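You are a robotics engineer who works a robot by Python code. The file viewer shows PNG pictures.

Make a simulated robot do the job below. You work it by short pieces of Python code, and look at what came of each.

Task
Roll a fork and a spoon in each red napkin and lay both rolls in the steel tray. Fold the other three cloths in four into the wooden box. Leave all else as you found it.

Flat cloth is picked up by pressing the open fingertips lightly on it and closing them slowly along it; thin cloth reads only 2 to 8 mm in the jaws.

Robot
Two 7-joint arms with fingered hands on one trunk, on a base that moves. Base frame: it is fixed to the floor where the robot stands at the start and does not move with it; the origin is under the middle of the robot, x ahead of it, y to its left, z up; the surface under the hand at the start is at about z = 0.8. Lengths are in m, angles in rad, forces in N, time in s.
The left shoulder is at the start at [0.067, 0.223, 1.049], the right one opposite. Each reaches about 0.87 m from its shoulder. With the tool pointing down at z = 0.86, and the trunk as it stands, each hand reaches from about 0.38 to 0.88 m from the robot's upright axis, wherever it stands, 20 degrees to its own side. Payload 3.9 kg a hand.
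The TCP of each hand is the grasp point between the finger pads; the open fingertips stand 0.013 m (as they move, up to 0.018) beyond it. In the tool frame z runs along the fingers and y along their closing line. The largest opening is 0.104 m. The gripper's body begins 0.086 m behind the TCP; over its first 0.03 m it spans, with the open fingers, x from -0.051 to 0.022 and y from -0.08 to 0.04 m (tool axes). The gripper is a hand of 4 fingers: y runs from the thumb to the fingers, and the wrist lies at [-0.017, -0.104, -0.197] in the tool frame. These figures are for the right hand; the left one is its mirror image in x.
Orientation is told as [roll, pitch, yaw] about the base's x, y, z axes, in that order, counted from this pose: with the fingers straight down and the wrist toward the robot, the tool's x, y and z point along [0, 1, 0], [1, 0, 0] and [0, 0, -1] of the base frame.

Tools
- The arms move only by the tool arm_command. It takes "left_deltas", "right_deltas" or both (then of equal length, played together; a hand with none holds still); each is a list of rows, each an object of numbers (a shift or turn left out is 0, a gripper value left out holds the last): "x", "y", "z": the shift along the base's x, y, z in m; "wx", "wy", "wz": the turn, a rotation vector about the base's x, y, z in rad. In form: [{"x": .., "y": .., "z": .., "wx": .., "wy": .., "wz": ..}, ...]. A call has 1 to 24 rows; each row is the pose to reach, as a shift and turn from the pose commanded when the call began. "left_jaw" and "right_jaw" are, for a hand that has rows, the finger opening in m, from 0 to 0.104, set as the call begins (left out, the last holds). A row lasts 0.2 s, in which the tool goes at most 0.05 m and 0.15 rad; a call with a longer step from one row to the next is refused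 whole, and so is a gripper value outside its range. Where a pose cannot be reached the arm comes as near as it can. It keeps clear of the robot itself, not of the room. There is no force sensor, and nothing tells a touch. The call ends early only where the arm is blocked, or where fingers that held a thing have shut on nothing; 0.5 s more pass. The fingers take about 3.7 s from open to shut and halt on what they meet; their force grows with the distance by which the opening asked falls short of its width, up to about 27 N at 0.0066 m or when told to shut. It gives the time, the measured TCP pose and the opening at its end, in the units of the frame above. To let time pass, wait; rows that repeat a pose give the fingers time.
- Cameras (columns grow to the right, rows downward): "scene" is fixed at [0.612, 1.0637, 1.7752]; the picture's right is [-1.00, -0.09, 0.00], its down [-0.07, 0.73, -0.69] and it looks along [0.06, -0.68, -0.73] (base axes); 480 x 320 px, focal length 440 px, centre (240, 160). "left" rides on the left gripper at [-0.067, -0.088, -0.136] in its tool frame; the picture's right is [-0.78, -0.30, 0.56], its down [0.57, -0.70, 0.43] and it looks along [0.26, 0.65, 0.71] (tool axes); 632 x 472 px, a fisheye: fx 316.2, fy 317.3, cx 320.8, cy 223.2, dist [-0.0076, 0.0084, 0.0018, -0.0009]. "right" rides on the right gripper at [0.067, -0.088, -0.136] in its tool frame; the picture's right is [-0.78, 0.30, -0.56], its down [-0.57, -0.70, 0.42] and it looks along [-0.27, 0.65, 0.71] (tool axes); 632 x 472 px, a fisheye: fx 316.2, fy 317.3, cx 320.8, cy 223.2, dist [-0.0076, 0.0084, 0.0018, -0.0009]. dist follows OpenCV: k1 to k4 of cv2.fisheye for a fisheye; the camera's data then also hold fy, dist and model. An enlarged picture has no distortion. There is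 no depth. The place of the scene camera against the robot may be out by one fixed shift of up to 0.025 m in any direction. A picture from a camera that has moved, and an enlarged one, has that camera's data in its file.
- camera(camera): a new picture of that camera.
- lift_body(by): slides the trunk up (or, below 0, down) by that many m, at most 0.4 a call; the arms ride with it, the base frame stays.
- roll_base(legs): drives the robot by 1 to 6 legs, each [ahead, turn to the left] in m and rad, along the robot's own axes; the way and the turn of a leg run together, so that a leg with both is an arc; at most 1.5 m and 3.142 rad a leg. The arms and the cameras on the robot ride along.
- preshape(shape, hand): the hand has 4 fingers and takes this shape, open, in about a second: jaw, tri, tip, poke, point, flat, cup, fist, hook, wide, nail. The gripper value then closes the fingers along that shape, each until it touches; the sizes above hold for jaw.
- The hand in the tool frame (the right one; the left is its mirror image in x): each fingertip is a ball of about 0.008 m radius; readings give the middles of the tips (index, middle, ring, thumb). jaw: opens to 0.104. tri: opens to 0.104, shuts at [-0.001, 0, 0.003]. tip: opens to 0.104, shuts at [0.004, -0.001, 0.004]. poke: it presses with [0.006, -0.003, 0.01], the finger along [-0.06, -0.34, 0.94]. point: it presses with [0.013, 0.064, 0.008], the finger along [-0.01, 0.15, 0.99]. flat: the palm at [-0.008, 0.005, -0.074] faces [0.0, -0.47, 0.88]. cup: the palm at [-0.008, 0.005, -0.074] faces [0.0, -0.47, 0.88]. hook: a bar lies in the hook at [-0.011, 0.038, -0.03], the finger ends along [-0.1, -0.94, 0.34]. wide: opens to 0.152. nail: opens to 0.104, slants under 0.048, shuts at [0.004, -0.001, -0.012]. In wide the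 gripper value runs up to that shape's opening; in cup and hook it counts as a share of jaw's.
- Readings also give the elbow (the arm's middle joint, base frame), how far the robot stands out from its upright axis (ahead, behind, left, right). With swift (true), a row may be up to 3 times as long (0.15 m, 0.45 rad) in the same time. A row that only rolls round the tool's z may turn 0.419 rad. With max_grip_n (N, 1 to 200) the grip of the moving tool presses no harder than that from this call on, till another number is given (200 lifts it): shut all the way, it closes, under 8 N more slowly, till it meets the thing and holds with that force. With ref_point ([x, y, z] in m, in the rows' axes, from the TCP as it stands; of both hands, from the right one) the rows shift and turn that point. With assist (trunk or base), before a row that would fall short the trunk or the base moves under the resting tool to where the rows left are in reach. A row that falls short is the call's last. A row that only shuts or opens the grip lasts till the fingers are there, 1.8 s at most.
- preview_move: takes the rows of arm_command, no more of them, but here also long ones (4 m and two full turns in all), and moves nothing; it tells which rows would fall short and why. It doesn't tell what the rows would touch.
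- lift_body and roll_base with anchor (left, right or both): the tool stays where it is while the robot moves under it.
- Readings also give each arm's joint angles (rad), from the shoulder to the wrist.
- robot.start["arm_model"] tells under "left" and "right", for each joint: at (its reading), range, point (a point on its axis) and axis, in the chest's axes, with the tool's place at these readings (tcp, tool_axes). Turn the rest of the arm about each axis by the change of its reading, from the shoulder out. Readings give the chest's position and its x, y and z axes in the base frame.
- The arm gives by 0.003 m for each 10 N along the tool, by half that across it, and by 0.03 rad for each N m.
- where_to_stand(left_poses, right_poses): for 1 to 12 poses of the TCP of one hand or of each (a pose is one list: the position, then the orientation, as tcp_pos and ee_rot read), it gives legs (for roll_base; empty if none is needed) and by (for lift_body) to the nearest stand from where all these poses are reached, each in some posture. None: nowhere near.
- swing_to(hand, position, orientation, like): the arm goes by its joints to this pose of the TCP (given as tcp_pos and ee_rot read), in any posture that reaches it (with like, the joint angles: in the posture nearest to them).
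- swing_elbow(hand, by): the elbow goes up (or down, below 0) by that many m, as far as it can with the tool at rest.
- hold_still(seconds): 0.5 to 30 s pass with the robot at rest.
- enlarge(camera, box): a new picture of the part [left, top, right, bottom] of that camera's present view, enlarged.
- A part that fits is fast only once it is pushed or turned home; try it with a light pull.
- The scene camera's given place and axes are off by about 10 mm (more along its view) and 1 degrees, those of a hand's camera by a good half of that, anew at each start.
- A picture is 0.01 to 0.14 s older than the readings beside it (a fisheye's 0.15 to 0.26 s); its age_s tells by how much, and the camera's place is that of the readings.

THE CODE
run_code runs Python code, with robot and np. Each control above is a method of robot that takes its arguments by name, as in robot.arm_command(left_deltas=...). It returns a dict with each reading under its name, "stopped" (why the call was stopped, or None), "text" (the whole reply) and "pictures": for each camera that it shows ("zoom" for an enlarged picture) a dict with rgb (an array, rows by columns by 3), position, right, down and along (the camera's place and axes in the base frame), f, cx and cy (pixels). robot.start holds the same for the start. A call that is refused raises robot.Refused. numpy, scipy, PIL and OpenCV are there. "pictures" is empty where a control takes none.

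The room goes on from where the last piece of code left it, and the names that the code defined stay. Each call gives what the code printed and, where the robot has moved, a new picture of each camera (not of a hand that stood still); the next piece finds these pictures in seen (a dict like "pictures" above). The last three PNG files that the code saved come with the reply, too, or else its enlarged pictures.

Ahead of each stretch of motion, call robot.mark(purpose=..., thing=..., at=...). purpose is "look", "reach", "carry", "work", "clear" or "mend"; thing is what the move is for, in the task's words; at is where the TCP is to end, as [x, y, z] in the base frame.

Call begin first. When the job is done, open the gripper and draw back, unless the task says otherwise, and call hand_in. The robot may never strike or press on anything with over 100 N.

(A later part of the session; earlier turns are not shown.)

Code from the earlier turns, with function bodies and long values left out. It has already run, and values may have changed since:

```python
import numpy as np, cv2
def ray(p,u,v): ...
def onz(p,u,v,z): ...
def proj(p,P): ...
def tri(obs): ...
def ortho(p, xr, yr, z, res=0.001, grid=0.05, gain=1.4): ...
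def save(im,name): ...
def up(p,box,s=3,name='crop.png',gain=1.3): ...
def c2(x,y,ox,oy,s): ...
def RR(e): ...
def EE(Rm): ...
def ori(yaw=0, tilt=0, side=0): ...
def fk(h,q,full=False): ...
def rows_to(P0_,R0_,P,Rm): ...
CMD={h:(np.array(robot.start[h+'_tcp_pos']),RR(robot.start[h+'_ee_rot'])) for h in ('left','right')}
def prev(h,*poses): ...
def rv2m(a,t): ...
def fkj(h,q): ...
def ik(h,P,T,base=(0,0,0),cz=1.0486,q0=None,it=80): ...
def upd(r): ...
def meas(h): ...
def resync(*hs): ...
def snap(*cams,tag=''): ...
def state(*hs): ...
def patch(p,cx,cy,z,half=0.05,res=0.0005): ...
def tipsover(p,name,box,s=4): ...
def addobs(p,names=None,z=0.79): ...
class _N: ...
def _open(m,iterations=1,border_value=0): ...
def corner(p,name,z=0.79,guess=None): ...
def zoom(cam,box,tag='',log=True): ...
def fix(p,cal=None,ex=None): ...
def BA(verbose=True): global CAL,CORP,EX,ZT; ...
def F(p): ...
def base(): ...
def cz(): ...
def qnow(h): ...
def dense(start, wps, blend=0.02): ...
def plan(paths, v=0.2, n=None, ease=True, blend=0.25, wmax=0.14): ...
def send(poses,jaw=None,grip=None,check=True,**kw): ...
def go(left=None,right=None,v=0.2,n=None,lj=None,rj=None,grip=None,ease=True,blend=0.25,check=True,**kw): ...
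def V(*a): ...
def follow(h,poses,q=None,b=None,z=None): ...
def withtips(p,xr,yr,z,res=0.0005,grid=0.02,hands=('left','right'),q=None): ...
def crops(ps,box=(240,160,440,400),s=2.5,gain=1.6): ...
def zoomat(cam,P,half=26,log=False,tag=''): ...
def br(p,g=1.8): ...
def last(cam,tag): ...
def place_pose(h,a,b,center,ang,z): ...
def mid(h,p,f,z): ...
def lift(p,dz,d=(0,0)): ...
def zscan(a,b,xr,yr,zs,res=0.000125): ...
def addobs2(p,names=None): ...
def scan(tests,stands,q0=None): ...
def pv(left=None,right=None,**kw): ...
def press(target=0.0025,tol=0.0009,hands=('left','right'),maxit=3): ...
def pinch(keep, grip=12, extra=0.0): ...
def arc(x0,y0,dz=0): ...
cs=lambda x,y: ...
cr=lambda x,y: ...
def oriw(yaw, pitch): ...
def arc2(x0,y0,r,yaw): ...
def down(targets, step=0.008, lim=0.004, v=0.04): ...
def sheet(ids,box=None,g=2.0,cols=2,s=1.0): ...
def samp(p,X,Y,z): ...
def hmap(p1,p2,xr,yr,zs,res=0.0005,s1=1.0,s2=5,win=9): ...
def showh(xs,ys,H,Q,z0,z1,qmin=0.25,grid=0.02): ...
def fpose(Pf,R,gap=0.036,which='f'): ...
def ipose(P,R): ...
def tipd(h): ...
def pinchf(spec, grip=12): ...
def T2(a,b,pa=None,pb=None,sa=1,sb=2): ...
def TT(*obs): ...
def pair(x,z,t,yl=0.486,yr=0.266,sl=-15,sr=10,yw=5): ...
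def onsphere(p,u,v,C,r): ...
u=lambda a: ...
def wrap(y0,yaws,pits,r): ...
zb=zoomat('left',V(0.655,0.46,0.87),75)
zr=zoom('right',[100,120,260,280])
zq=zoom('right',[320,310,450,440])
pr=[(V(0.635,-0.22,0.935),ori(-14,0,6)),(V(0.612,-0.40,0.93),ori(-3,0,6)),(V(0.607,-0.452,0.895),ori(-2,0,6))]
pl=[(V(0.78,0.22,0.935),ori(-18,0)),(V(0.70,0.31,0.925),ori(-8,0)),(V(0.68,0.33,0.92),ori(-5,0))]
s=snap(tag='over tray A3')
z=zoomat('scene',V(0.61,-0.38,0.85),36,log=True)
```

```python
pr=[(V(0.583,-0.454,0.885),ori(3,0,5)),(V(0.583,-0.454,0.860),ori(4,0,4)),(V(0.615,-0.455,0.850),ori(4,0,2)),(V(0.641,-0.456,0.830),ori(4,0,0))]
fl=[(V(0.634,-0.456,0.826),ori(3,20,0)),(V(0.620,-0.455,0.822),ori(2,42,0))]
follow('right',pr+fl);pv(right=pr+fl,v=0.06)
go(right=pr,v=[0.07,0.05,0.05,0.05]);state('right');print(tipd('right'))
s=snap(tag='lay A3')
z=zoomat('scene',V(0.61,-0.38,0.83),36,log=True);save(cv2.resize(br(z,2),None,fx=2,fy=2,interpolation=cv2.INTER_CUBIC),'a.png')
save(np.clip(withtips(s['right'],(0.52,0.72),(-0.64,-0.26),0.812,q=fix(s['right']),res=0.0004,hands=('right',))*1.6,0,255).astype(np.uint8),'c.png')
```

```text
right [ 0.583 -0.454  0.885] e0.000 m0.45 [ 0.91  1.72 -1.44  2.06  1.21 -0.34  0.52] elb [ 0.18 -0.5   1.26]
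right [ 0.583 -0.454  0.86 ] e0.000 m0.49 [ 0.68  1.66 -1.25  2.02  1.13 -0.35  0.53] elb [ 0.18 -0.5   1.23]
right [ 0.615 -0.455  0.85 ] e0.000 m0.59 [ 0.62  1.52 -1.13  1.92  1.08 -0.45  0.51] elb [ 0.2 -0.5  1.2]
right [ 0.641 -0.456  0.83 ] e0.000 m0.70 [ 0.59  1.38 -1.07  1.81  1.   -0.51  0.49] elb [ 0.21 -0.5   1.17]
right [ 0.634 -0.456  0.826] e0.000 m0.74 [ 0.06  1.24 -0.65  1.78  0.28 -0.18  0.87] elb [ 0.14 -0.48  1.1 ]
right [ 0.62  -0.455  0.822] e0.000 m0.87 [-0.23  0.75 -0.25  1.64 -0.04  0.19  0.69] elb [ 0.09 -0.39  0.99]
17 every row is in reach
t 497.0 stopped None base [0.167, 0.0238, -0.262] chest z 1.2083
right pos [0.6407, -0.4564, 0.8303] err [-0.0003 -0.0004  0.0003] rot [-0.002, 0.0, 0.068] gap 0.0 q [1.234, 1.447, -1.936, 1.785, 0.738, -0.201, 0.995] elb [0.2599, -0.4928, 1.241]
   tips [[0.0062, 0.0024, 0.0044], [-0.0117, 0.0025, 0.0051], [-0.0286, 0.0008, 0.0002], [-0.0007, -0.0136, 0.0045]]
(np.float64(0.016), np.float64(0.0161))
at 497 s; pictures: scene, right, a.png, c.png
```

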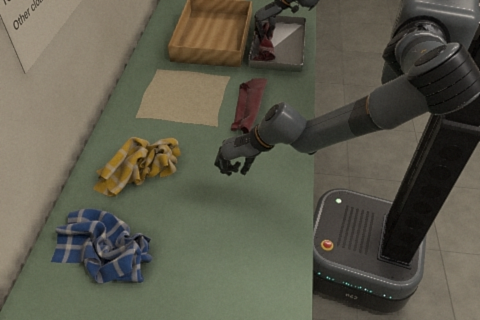

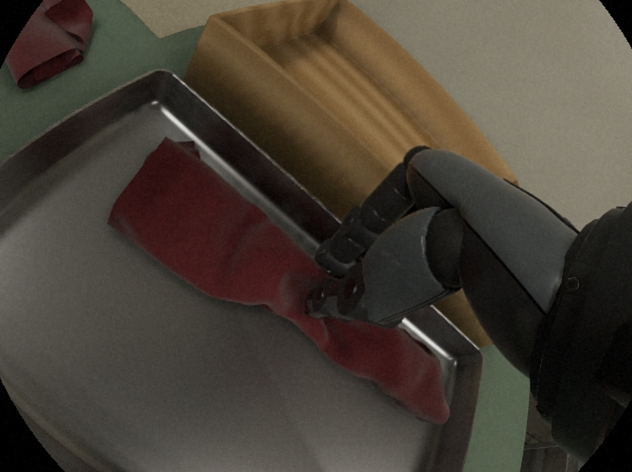

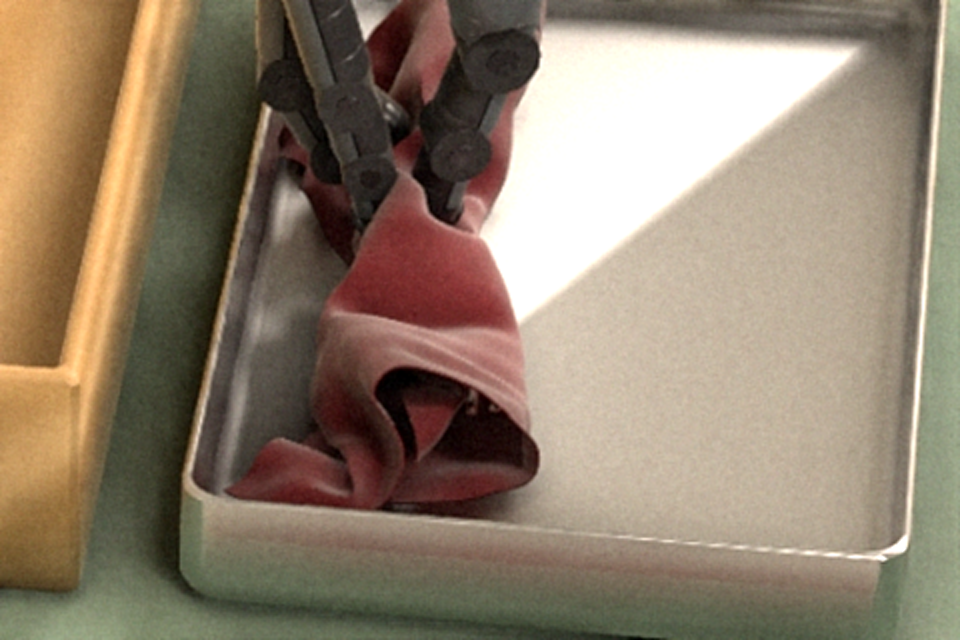

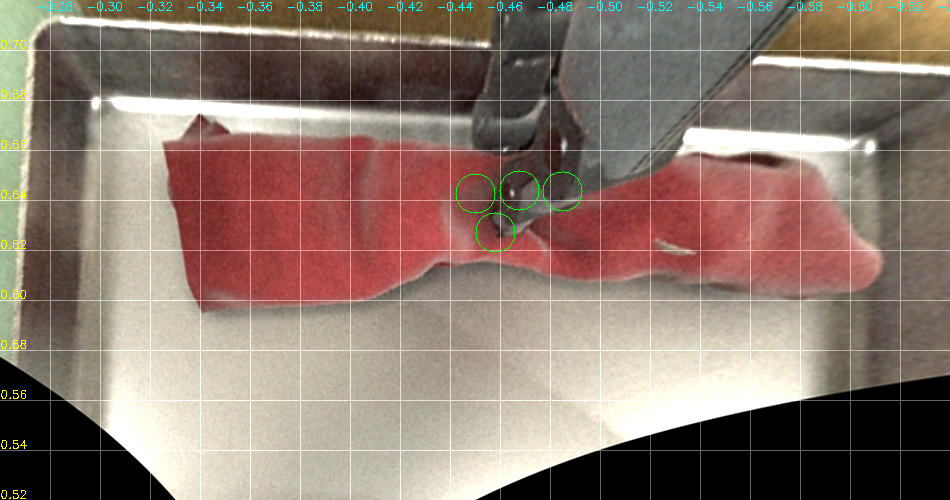

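```python
fl=[(V(0.634,-0.453,0.834),ori(3,16,0)),(V(0.622,-0.450,0.831),ori(2,32,0)),(V(0.610,-0.449,0.824),ori(2,45,0))]
pv(right=fl,v=0.06)
robot.mark(purpose='work',thing='red napkin roll, rolled on in the steel tray',at=[0.61,-0.449,0.824])
go(right=fl,v=0.05,n=12);state('right');print(tipd('right'))
s=snap(tag='flip A3')
z=zoomat('scene',V(0.61,-0.38,0.83),36,log=True);save(cv2.resize(br(z,2),None,fx=2,fy=2,interpolation=cv2.INTER_CUBIC),'a.png')
```

```text
7 every row is in reach
t 500.3 stopped None base [0.167, 0.0238, -0.262] chest z 1.2086
right pos [0.61, -0.4492, 0.8334] err [ 0.     -0.0002  0.0094] rot [-0.004, -0.799, 0.035] gap 0.0 q [-0.281, 0.604, -0.115, 1.604, -0.407, 0.309, 0.93] elb [0.085, -0.3501, 0.972]
   tips [[0.0071, 0.0055, 0.0047], [-0.0106, 0.0064, 0.0062], [-0.0286, 0.0008, 0.0002], [-0.0018, -0.01, 0.0041]]
(np.float64(0.0155), np.float64(0.0164))
at 501 s; pictures: scene, right, a.png
```

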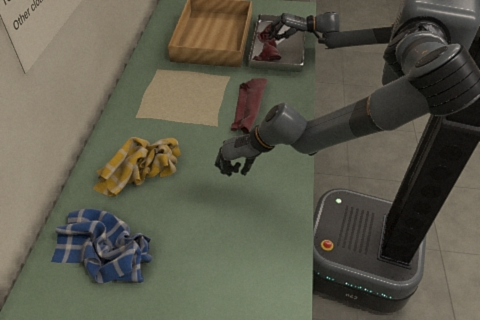

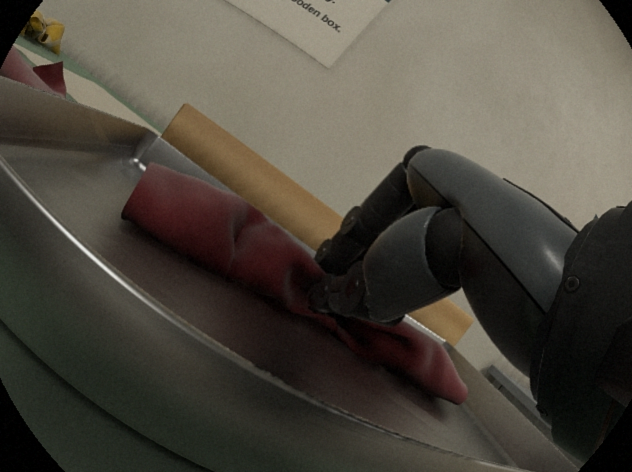

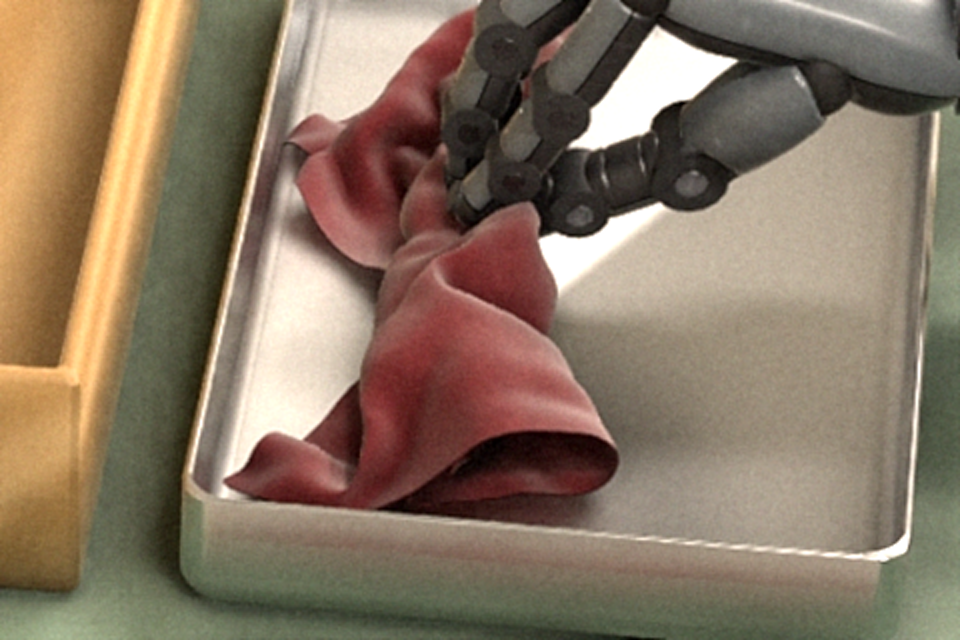

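```python
pr=[(V(0.606,-0.450,0.85),ori(2,35,0)),(V(0.57,-0.452,0.89),ori(3,0,4)),(V(0.535,-0.452,0.888),ori(3,-38,5))]
follow('right',pr);pv(right=pr,v=0.07)
robot.mark(purpose='mend',thing='red napkin roll: tuck its tail under',at=[0.535,-0.452,0.888])
go(right=pr,v=0.07,n=16);state('right');print(tipd('right'))
s=snap(tag='relift A3')
z=zoomat('scene',V(0.57,-0.38,0.85),36,log=True);save(cv2.resize(br(z,2),None,fx=2,fy=2,interpolation=cv2.INTER_CUBIC),'a.png')
```

```text
right [ 0.606 -0.45   0.85 ] e0.000 m0.76 [-0.28  0.93 -0.25  1.75 -0.36  0.07  1.16] elb [ 0.08 -0.42  1.03]
right [ 0.57  -0.452  0.89 ] e0.000 m0.40 [ 0.73  1.76 -1.27  2.11  1.16 -0.36  0.55] elb [ 0.16 -0.5   1.26]
right [ 0.535 -0.452  0.888] e0.000 m0.69 [ 0.94  1.46 -1.21  1.83  1.61 -1.24  0.3 ] elb [ 0.24 -0.5   1.22]
13 every row is in reach
t 504.9 stopped None base [0.167, 0.0238, -0.262] chest z 1.2067
right pos [0.5349, -0.453, 0.8881] err [-0.0001 -0.001   0.0001] rot [0.093, 0.661, 0.054] gap 0.0 q [1.389, 1.487, -1.754, 1.827, 1.759, -1.07, 0.269] elb [0.261, -0.4889, 1.2698]
   tips [[0.0073, 0.0014, 0.005], [-0.0112, 0.0024, 0.006], [-0.0286, 0.0008, 0.0002], [-0.0023, -0.0115, 0.0039]]
(np.float64(0.0129), np.float64(0.0139))
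at 505 s; pictures: scene, right, a.png
```

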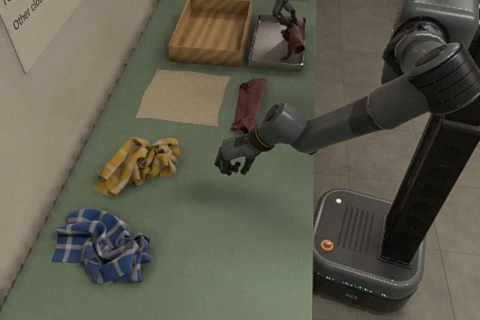

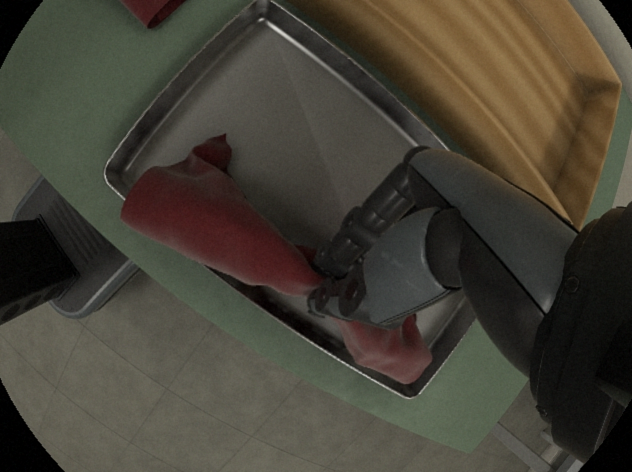

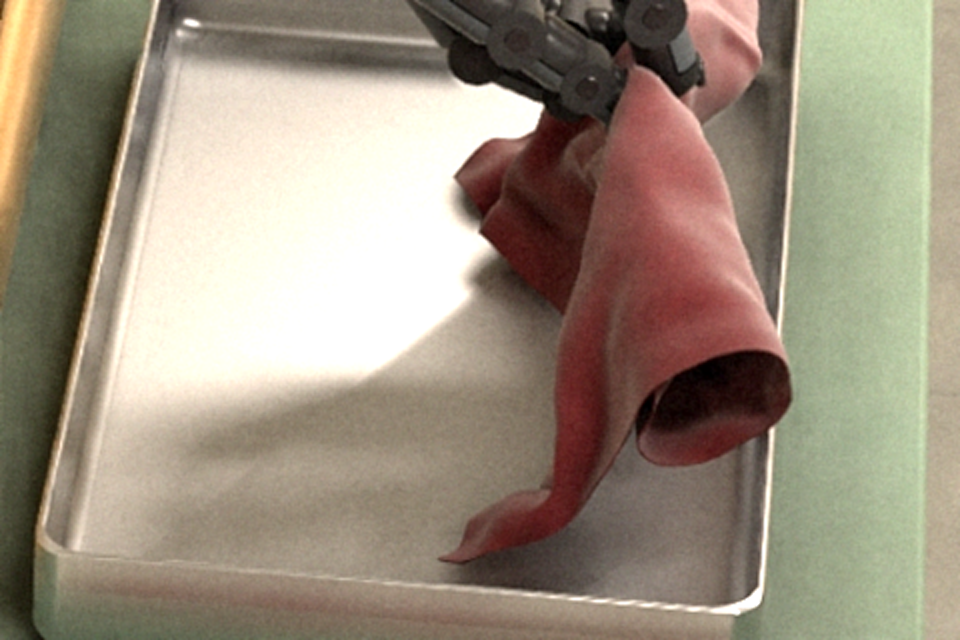

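```python
go(right=(V(0.54,-0.452,0.922),ori(1,-38,5)),v=0.06,grip=14);state('right');print(tipd('right'))
s=snap(tag='relift A3b')
z=zoomat('scene',V(0.57,-0.38,0.86),36,log=True);save(cv2.resize(br(z,2),None,fx=2,fy=2,interpolation=cv2.INTER_CUBIC),'a.png')
save(br(zoom('right',[90,120,450,420]),2.8),'b.png')
```

```text
t 506.5 stopped None base [0.167, 0.0238, -0.262] chest z 1.2067
right pos [0.5397, -0.453, 0.9211] err [-0.0003 -0.001  -0.0009] rot [0.091, 0.665, 0.017] gap 0.0 q [1.429, 1.518, -1.717, 1.84, 1.791, -1.145, 0.297] elb [0.2541, -0.489, 1.2802]
   tips [[0.0066, 0.003, 0.0042], [-0.0112, 0.0024, 0.006], [-0.0286, 0.0008, 0.0002], [-0.0021, -0.0103, 0.0042]]
(np.float64(0.0133), np.float64(0.0127))
at 507 s; pictures: scene, right, a.png, b.png
```

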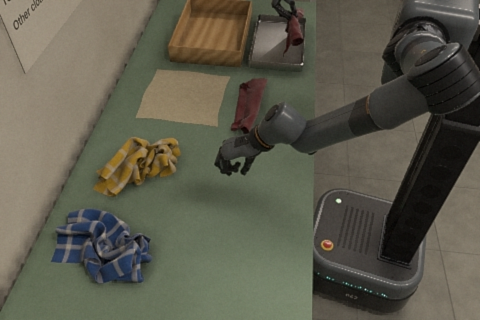

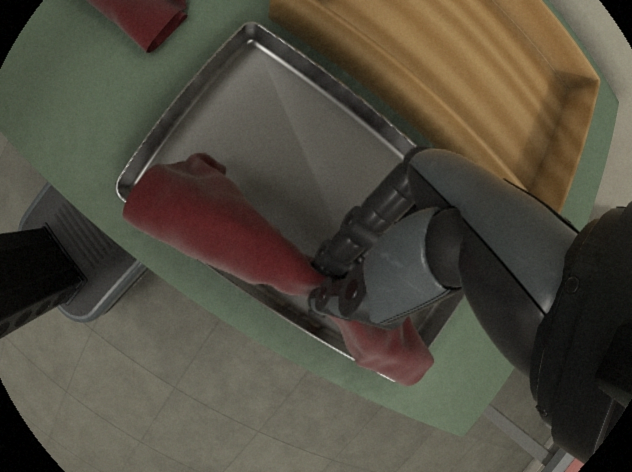

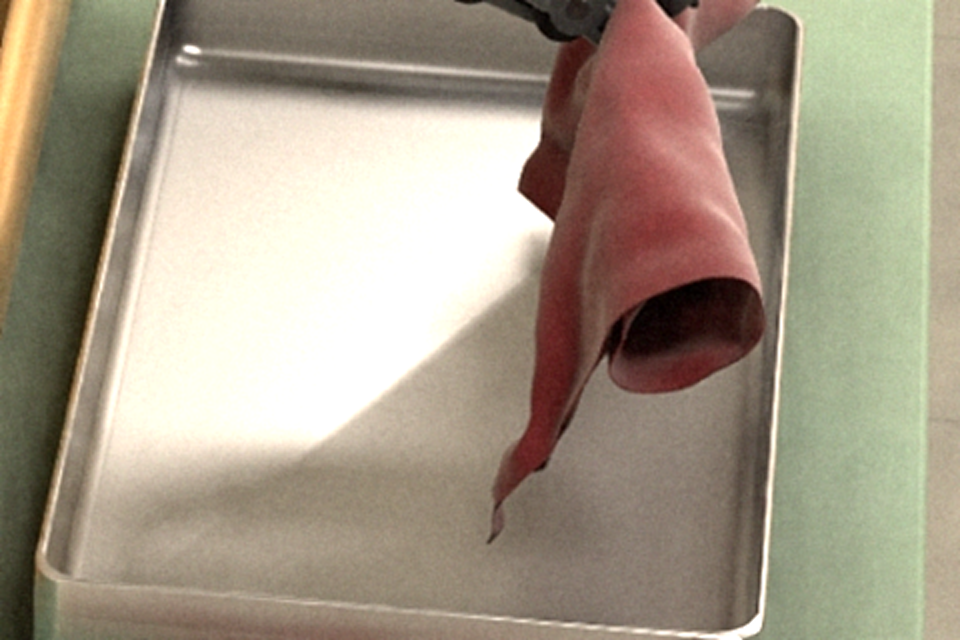

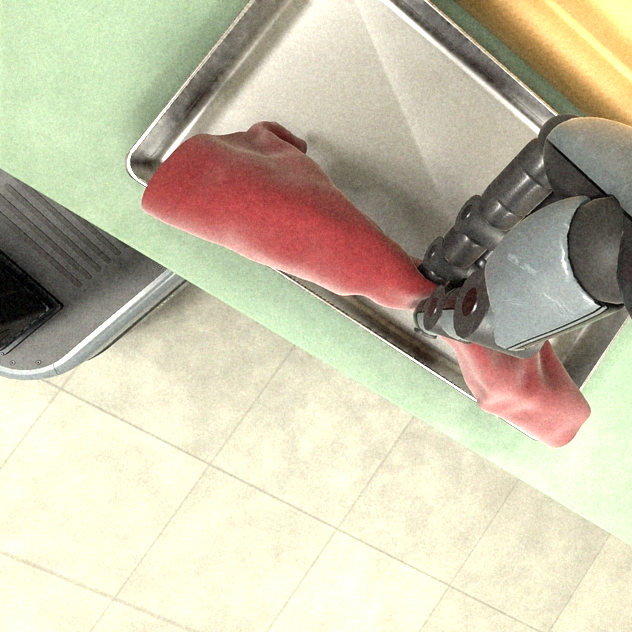

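```python
import inspect
state('left','right')
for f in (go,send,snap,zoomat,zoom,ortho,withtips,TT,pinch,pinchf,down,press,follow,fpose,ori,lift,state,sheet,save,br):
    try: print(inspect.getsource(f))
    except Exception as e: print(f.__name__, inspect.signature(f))
```

```text
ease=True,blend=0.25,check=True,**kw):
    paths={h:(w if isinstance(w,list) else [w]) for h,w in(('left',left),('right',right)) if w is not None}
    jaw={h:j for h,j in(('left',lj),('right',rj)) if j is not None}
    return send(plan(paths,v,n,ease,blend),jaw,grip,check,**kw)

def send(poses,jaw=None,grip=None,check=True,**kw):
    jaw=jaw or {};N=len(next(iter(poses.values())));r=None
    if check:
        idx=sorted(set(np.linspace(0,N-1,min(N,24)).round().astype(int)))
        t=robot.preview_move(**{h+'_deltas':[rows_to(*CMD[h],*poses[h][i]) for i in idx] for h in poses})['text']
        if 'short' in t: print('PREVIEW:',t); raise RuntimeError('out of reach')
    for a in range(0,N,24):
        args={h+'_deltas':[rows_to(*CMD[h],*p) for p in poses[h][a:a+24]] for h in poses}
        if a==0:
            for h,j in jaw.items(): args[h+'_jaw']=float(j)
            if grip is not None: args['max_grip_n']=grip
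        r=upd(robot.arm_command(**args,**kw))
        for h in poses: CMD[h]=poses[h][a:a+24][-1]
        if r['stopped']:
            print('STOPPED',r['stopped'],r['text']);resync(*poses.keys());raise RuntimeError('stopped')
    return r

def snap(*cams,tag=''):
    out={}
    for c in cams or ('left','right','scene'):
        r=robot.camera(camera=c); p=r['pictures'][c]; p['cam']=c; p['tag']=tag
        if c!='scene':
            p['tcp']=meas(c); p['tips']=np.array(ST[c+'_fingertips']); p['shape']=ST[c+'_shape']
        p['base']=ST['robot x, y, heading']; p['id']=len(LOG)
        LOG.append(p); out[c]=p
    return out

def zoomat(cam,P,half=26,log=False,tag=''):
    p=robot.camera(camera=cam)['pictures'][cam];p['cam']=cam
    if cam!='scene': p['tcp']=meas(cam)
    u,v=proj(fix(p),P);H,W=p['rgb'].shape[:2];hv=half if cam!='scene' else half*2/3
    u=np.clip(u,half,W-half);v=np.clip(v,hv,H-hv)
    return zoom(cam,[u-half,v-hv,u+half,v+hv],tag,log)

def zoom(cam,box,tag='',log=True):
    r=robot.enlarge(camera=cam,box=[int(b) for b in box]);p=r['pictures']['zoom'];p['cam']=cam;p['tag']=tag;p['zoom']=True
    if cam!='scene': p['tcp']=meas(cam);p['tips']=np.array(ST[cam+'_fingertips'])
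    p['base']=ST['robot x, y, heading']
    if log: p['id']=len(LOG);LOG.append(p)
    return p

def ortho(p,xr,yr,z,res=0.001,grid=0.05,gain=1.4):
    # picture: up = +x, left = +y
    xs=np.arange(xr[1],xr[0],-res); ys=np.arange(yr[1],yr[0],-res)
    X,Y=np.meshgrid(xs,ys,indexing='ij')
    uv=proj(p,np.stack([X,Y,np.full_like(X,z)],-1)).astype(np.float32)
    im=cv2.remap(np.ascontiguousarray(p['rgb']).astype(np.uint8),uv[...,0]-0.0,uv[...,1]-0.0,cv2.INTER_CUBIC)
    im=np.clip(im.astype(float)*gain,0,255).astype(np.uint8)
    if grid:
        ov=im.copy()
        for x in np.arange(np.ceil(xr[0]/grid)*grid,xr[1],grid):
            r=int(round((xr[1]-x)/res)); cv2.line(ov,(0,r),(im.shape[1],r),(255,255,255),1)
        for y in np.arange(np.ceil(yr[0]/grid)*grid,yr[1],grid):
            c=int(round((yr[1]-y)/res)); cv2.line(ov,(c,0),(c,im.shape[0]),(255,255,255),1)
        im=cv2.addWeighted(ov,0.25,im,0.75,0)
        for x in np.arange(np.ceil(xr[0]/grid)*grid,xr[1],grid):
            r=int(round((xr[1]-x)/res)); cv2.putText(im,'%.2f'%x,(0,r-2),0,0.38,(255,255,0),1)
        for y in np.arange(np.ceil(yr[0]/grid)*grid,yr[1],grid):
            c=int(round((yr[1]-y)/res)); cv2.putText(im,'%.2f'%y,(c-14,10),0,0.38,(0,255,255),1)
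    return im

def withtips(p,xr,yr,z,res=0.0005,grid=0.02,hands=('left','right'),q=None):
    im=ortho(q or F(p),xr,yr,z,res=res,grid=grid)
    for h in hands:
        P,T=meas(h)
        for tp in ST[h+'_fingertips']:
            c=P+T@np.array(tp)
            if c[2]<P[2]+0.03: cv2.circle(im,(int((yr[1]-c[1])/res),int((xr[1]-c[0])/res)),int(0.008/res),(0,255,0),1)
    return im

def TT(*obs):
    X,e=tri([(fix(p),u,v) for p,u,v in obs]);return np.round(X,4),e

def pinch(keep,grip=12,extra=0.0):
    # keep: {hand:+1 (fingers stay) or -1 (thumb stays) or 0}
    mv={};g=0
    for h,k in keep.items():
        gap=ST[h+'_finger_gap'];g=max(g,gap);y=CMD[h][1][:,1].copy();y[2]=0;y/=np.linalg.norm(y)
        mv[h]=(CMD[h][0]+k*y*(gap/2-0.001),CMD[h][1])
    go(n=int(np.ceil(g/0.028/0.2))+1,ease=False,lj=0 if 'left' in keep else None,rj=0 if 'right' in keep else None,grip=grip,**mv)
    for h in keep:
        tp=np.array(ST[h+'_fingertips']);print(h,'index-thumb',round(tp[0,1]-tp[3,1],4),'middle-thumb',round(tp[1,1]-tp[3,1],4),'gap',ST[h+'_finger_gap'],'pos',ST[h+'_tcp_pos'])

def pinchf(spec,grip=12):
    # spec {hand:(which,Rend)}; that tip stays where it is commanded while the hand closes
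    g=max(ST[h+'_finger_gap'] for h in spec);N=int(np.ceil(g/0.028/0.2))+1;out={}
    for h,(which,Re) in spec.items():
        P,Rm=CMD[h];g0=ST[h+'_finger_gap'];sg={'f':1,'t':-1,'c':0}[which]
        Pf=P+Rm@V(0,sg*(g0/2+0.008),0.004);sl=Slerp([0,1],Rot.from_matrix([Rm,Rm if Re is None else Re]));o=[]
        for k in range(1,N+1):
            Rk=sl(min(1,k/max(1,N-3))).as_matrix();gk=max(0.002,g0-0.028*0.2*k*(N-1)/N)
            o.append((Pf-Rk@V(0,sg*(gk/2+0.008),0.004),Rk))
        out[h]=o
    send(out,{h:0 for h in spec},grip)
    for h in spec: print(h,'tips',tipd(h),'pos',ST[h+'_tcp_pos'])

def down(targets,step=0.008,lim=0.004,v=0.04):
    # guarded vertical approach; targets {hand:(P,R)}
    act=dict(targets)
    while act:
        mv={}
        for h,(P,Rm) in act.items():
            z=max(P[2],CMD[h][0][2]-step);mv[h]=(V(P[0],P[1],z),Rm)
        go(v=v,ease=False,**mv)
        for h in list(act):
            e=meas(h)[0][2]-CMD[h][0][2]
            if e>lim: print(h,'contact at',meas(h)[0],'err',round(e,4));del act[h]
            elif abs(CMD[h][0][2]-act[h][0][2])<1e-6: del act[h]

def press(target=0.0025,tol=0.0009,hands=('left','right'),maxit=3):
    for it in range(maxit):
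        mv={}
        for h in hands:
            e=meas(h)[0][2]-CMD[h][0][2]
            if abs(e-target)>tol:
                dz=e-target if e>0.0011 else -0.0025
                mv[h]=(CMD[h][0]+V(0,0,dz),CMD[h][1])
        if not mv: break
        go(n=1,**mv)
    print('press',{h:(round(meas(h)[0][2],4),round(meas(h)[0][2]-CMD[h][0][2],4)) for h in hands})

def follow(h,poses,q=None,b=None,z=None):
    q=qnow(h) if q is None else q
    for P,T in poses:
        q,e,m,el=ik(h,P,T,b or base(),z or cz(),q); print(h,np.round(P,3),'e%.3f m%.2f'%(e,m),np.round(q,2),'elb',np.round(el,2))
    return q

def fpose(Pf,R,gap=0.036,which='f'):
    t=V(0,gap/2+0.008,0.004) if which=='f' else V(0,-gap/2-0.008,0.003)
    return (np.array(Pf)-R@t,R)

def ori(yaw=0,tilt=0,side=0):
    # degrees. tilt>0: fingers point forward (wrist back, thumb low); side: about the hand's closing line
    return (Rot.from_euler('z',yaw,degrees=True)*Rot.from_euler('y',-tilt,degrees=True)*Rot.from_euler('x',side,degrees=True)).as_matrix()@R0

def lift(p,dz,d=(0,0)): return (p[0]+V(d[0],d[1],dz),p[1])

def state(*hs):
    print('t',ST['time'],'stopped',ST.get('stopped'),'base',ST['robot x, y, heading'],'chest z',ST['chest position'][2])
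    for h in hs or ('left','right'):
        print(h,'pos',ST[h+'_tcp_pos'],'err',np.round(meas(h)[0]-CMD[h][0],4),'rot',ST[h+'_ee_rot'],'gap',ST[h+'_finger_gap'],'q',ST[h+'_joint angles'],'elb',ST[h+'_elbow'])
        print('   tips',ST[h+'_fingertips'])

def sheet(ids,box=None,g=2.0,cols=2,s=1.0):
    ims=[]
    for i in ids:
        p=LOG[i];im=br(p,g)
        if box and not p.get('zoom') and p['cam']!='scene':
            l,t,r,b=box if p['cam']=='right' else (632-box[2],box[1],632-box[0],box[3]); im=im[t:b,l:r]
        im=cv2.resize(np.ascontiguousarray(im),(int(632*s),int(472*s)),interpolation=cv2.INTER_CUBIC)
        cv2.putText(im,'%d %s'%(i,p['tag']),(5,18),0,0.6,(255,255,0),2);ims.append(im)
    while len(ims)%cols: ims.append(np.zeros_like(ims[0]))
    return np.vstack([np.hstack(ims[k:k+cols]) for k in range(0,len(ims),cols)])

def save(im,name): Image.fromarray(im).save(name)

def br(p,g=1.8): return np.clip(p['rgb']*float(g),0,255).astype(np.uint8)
at 507 s; pictures: none, as the robot has not moved
```

```python
state('left','right')
s=snap('right','scene',tag='preA')
z1=zoomat('scene',V(0.57,-0.40,0.87),48,log=True)
save(br(z1,1.5),'a.png')
save(br(s['right'],1.8),'b.png')
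save(cv2.resize(br(s['scene'],1.3),None,fx=2,fy=2,interpolation=cv2.INTER_CUBIC),'c.png')
```

```text
t 506.5 stopped None base [0.167, 0.0238, -0.262] chest z 1.2067
left pos [0.6795, 0.3297, 0.9201] err [-0.0005 -0.0003  0.0001] rot [0.0, 0.0, -0.089] gap 0.0178 q [0.696, 2.175, -1.506, 2.367, 0.316, -0.367, 1.625] elb [0.3359, 0.477, 1.3401]
   tips [[-0.0074, 0.0179, 0.0034], [0.0106, 0.0172, 0.0022], [0.0298, -0.0075, -0.0532], [0.0002, -0.0179, 0.0029]]
right pos [0.5397, -0.453, 0.9211] err [-0.0003 -0.001  -0.0009] rot [0.091, 0.665, 0.017] gap 0.0 q [1.429, 1.518, -1.717, 1.84, 1.791, -1.145, 0.297] elb [0.2541, -0.489, 1.2802]
   tips [[0.0066, 0.003, 0.0042], [-0.0112, 0.0024, 0.006], [-0.0286, 0.0008, 0.0002], [-0.0021, -0.0103, 0.0042]]
at 510 s; pictures: a.png, b.png, c.png
```

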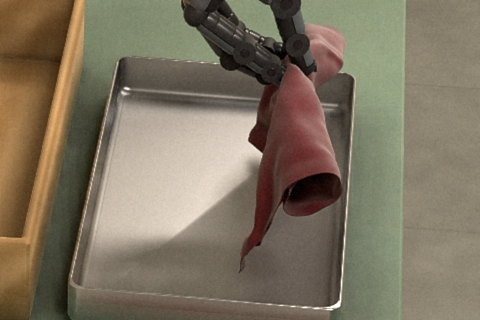

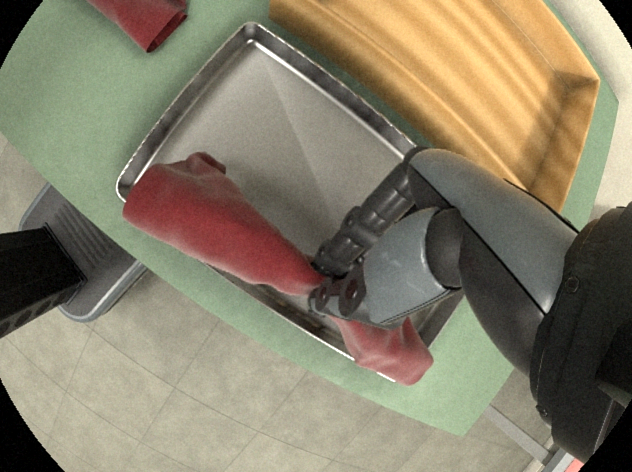

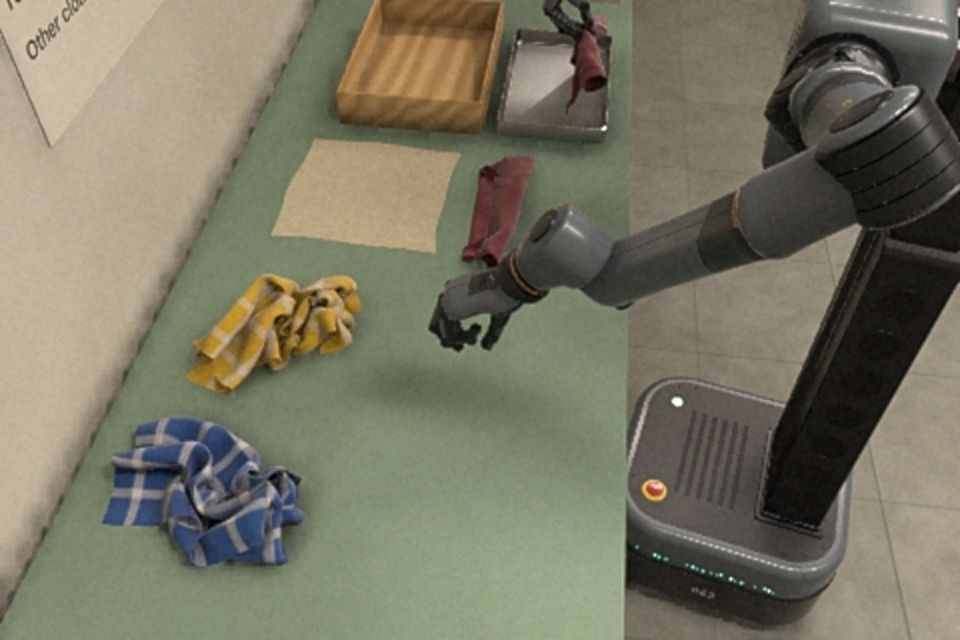

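```python
pathA=[(V(0.50,-0.452,0.945),ori(1,-34,4)),(V(0.445,-0.452,0.935),ori(1,-28,4)),(V(0.428,-0.452,0.895),ori(1,-26,4)),(V(0.48,-0.452,0.888),ori(1,-30,4)),(V(0.55,-0.452,0.878),ori(1,-34,3))]
pv(right=pathA)
follow('right',pathA+[(V(0.60,-0.452,0.855),ori(0,-25,2)),(V(0.638,-0.452,0.835),ori(0,-10,0)),(V(0.615,-0.452,0.83),ori(0,38,0))])
p=fix(z1)
for nm,(u,v),y in (('left tip',(240,272),-0.33),('right tip',(252,148),-0.59),('left end bottom',(310,215),-0.33),('left end top',(315,175),-0.33)):
    o,d=ray(p,u,v) if isinstance(ray(p,u,v),tuple) else (np.array(p['position']),ray(p,u,v))
    t=(y-o[1])/d[1];print(nm,np.round(o+t*d,3))
```

```text
8 every row is in reach
right [ 0.5   -0.452  0.945] e0.000 m0.45 [ 1.13  1.72 -1.35  2.06  1.7  -1.17  0.33] elb [ 0.19 -0.5   1.28]
right [ 0.445 -0.452  0.935] e0.000 m0.24 [ 0.88  1.97 -1.22  2.28  1.68 -0.94  0.29] elb [ 0.13 -0.48  1.31]
right [ 0.428 -0.452  0.895] e0.000 m0.21 [ 0.66  1.98 -1.15  2.3   1.58 -0.77  0.32] elb [ 0.12 -0.48  1.31]
right [ 0.48  -0.452  0.888] e0.000 m0.40 [ 0.64  1.73 -1.01  2.11  1.55 -1.01  0.35] elb [ 0.17 -0.5   1.25]
right [ 0.55  -0.452  0.878] e0.000 m0.68 [ 0.81  1.43 -1.06  1.83  1.5  -1.22  0.34] elb [ 0.24 -0.5   1.2 ]
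right [ 0.6   -0.452  0.855] e0.000 m0.76 [ 0.78  1.33 -1.06  1.75  1.37 -1.07  0.36] elb [ 0.25 -0.49  1.18]
right [ 0.638 -0.452  0.835] e0.000 m0.74 [ 0.65  1.32 -1.01  1.78  1.11 -0.79  0.46] elb [ 0.24 -0.49  1.16]
right [ 0.615 -0.452  0.83 ] e0.000 m0.79 [-0.26  0.79 -0.24  1.72 -0.15  0.07  0.84] elb [ 0.08 -0.39  1.  ]
left tip [ 0.566 -0.33   0.822]
right tip [ 0.556 -0.59   0.771]
left end bottom [ 0.519 -0.33   0.874]
left end top [ 0.519 -0.33   0.907]
at 510 s; pictures: scene
```

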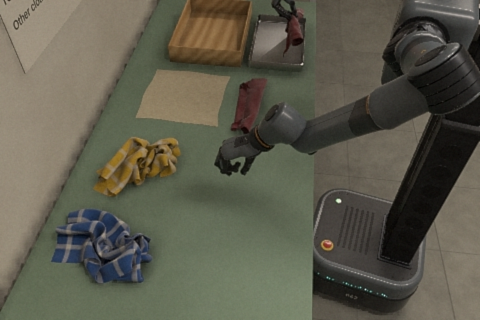

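```python
robot.mark(purpose='carry',thing='first red napkin roll into the steel tray',at=[0.62,-0.452,0.83])
go(right=pathA,v=0.09)
state('right')
s=snap('right',tag='trail')
z1=zoomat('scene',V(0.55,-0.40,0.85),48,log=True)
save(br(z1,1.5),'a.png');save(br(s['right'],1.8),'b.png')
```

```text
t 513.9 stopped None base [0.167, 0.0238, -0.262] chest z 1.2072
right pos [0.5499, -0.4527, 0.8773] err [-0.0001 -0.0007 -0.0007] rot [0.052, 0.592, 0.016] gap 0.0 q [1.393, 1.475, -1.791, 1.84, 1.688, -0.974, 0.332] elb [0.2641, -0.489, 1.2701]
   tips [[0.0066, 0.003, 0.0042], [-0.0112, 0.0024, 0.006], [-0.0286, 0.0008, 0.0002], [-0.0021, -0.0103, 0.0042]]
at 514 s; pictures: scene, right, a.png, b.png
```

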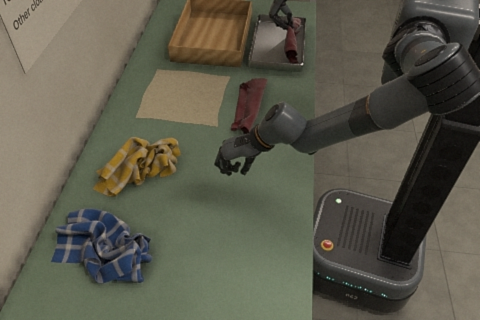

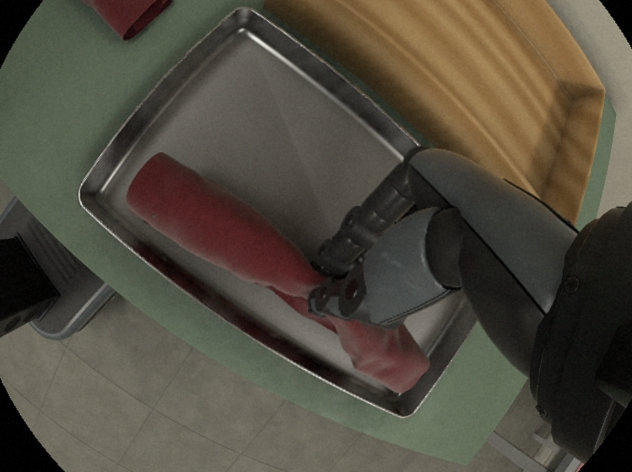

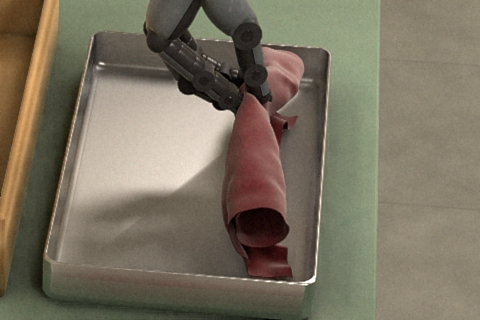

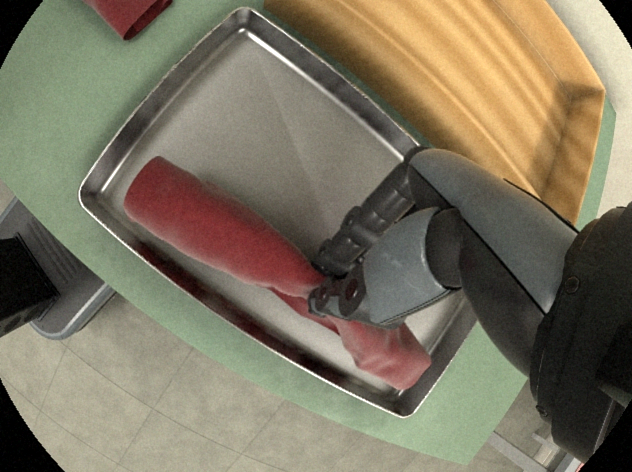

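```python
go(right=[(V(0.60,-0.452,0.860),ori(0,-28,2)),(V(0.642,-0.452,0.838),ori(-1,-14,0))],v=0.07)
state('right')
s=snap('right',tag='laidA')
z1=zoomat('scene',V(0.59,-0.40,0.83),44,log=True)
save(br(z1,1.5),'a.png');save(br(s['right'],1.8),'b.png')
```

```text
t 518.7 stopped None base [0.167, 0.0238, -0.262] chest z 1.2072
right pos [0.6416, -0.4526, 0.8378] err [-0.0004 -0.0006 -0.0002] rot [0.0, 0.249, -0.016] gap 0.0 q [1.304, 1.354, -1.819, 1.742, 1.349, -0.578, 0.565] elb [0.291, -0.4841, 1.2431]
   tips [[0.0066, 0.003, 0.0042], [-0.0112, 0.0024, 0.006], [-0.0286, 0.0008, 0.0002], [-0.0024, -0.0126, 0.0041]]
at 519 s; pictures: scene, right, a.png, b.png
```

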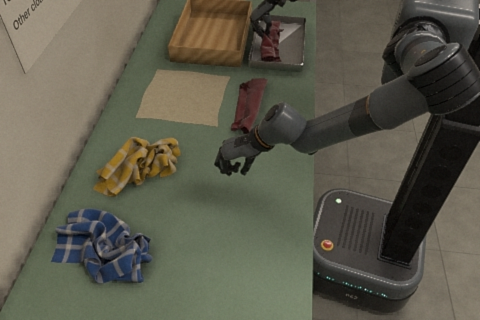

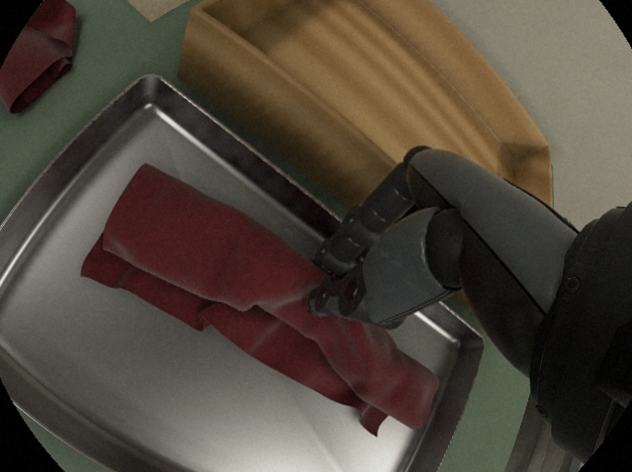

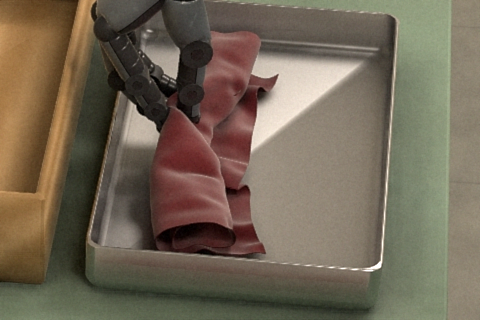

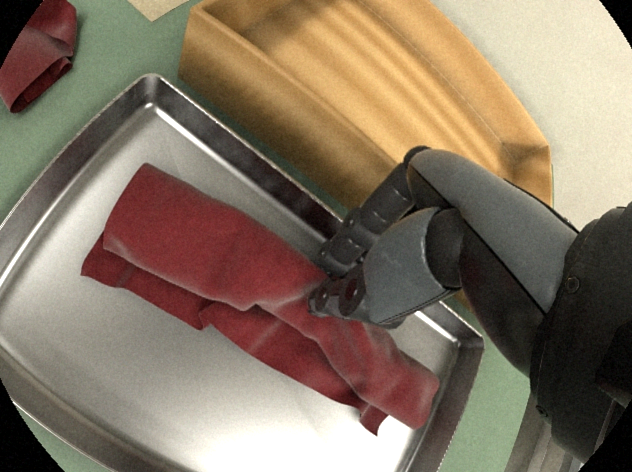

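```python
p=s['right']
im=withtips(p,(0.48,0.72),(-0.65,-0.26),0.812,res=0.0005,hands=('right',),q=fix(p))
save(br({'rgb':im},1.3),'a.png')
z2=zoomat('scene',V(0.62,-0.33,0.82),22,log=True)
save(br(z2,1.9),'b.png')
```

```text
at 519 s; pictures: a.png, b.png
```

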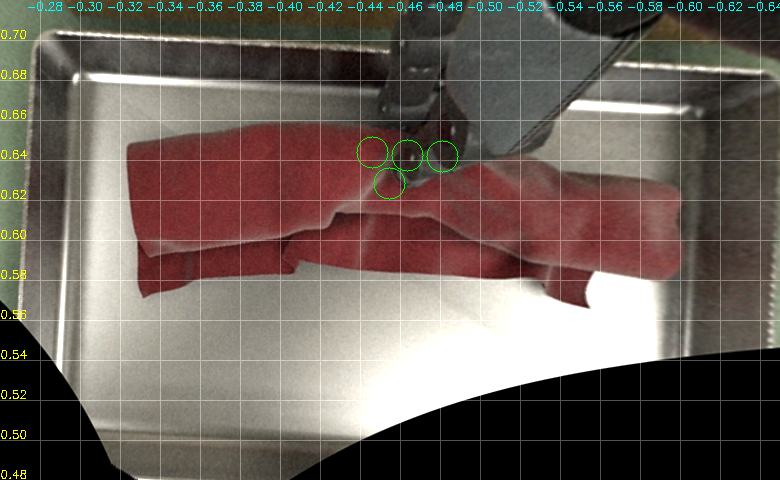

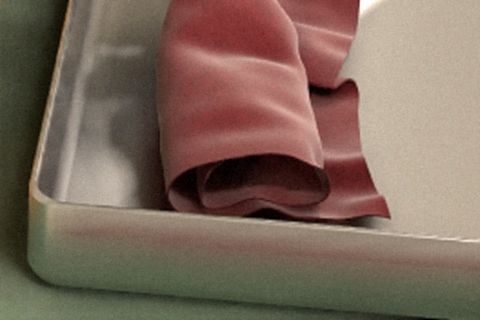

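```python
robot.mark(purpose='work',thing='first red napkin roll: roll it over its tail',at=[0.603,-0.452,0.829])
go(right=[(V(0.622,-0.452,0.834),ori(0,9,0)),(V(0.603,-0.452,0.829),ori(1,30,0))],v=0.035)
state('right')
s=snap('right',tag='rolledA');p=s['right']
z1=zoomat('scene',V(0.59,-0.40,0.83),40,log=True)
im=withtips(p,(0.48,0.72),(-0.65,-0.26),0.812,res=0.0005,hands=('right',),q=fix(p))
save(br(z1,1.5),'a.png');save(br({'rgb':im},1.3),'b.png')
```

```text
t 521.4 stopped None base [0.167, 0.0239, -0.262] chest z 1.2074
right pos [0.6025, -0.4513, 0.8312] err [-0.0005  0.0007  0.0022] rot [0.0, -0.529, 0.021] gap 0.0 q [-0.246, 0.998, -0.305, 1.709, -0.529, 0.049, 1.398] elb [0.0851, -0.4299, 1.0439]
   tips [[0.0071, 0.0021, 0.0035], [-0.0117, 0.004, 0.0051], [-0.0286, 0.0008, 0.0002], [-0.0024, -0.0126, 0.0041]]
at 522 s; pictures: scene, right, a.png, b.png
```

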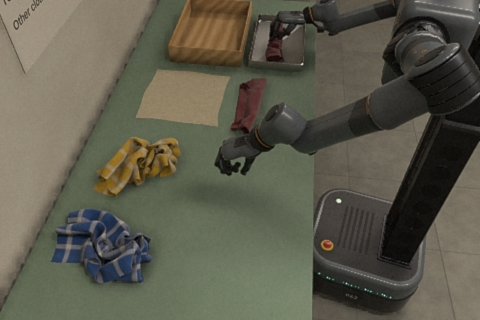

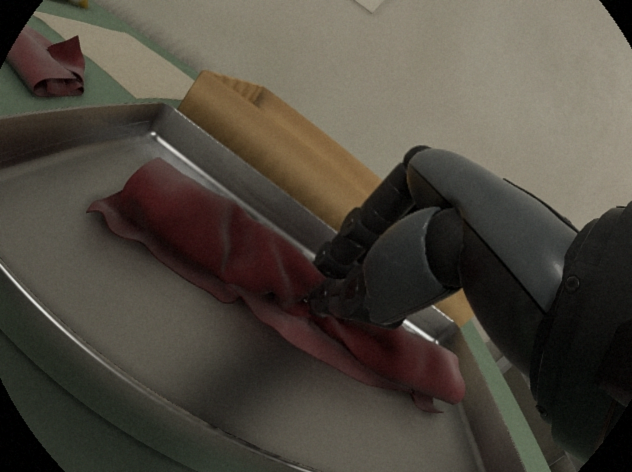

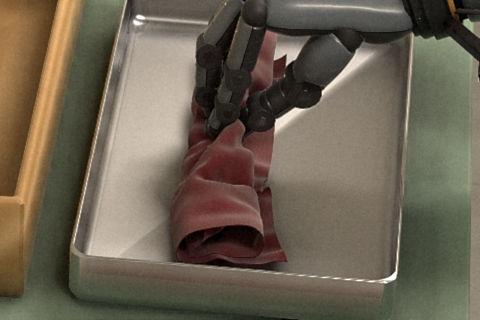

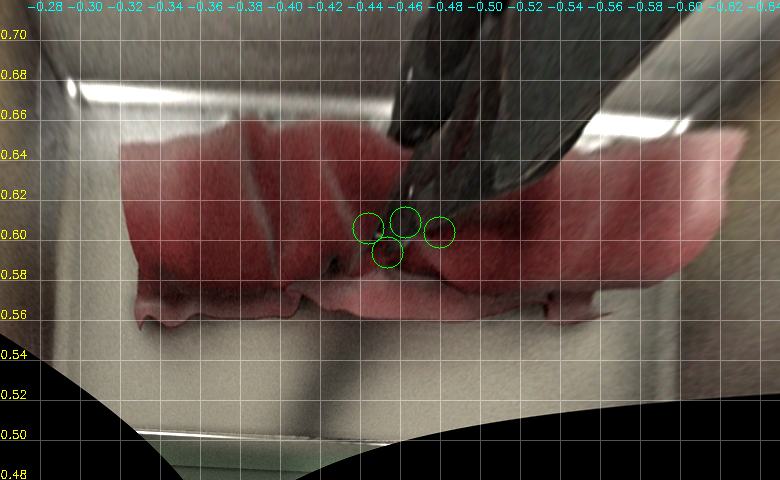

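```python
za=zoom('right',[220,230,370,342]);save(br(za,2.6),'a.png')
zb=zoomat('scene',V(0.61,-0.33,0.82),20,log=True);save(br(zb,2.0),'b.png')
zc=zoom('right',[0,20,110,102]);save(br(zc,2.2),'c.png')
```

```text
at 525 s; pictures: a.png, b.png, c.png
```

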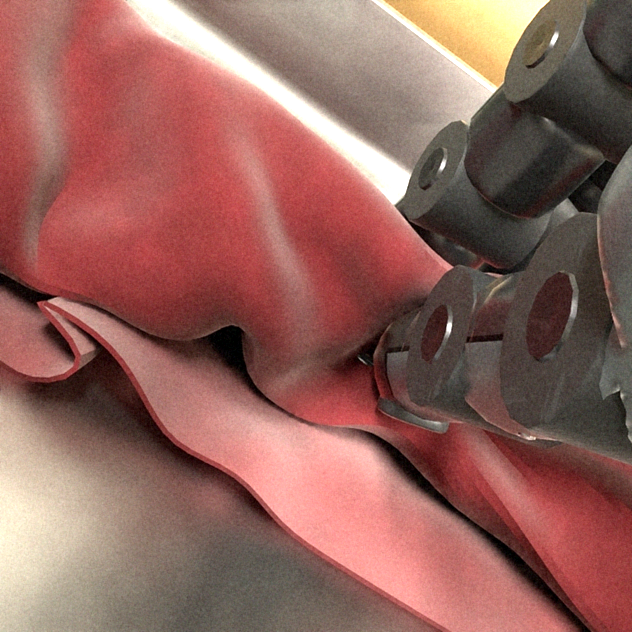

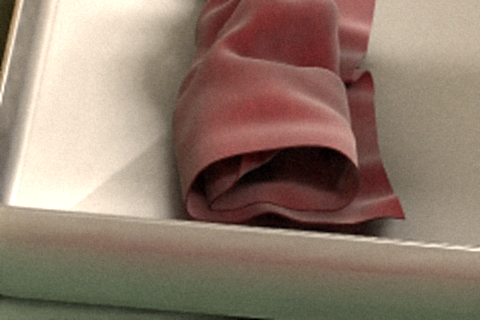

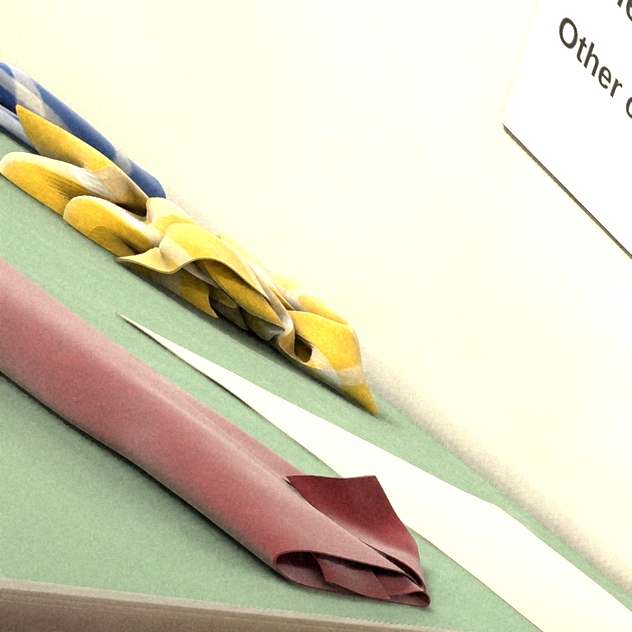

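```python
robot.mark(purpose='clear',thing='first red napkin roll',at=[0.59,-0.452,0.89])
P,Rm=CMD['right']
go(right=(P+V(0.001,0,0.006),ori(1,27,0)),n=6,rj=0.032,ease=False)
go(right=(V(0.595,-0.445,0.885),ori(1,18,0)),v=0.08)
z1=zoomat('scene',V(0.59,-0.40,0.83),40,log=True);save(br(z1,1.5),'a.png')
s=snap('right',tag='A released');save(br(s['right'],1.8),'b.png')
state('right')
```

```text
t 527.7 stopped None base [0.167, 0.0238, -0.262] chest z 1.2068
right pos [0.5955, -0.4458, 0.8856] err [ 0.0005 -0.0008  0.0006] rot [-0.003, -0.314, 0.017] gap 0.034 q [0.033, 1.604, -0.698, 1.927, -0.354, -0.127, 1.78] elb [0.129, -0.495, 1.1979]
   tips [[0.0094, 0.0231, 0.0035], [-0.0111, 0.0238, 0.0044], [-0.0325, 0.0245, -0.0003], [0.0002, -0.0247, 0.0025]]
at 528 s; pictures: scene, right, a.png, b.png
```

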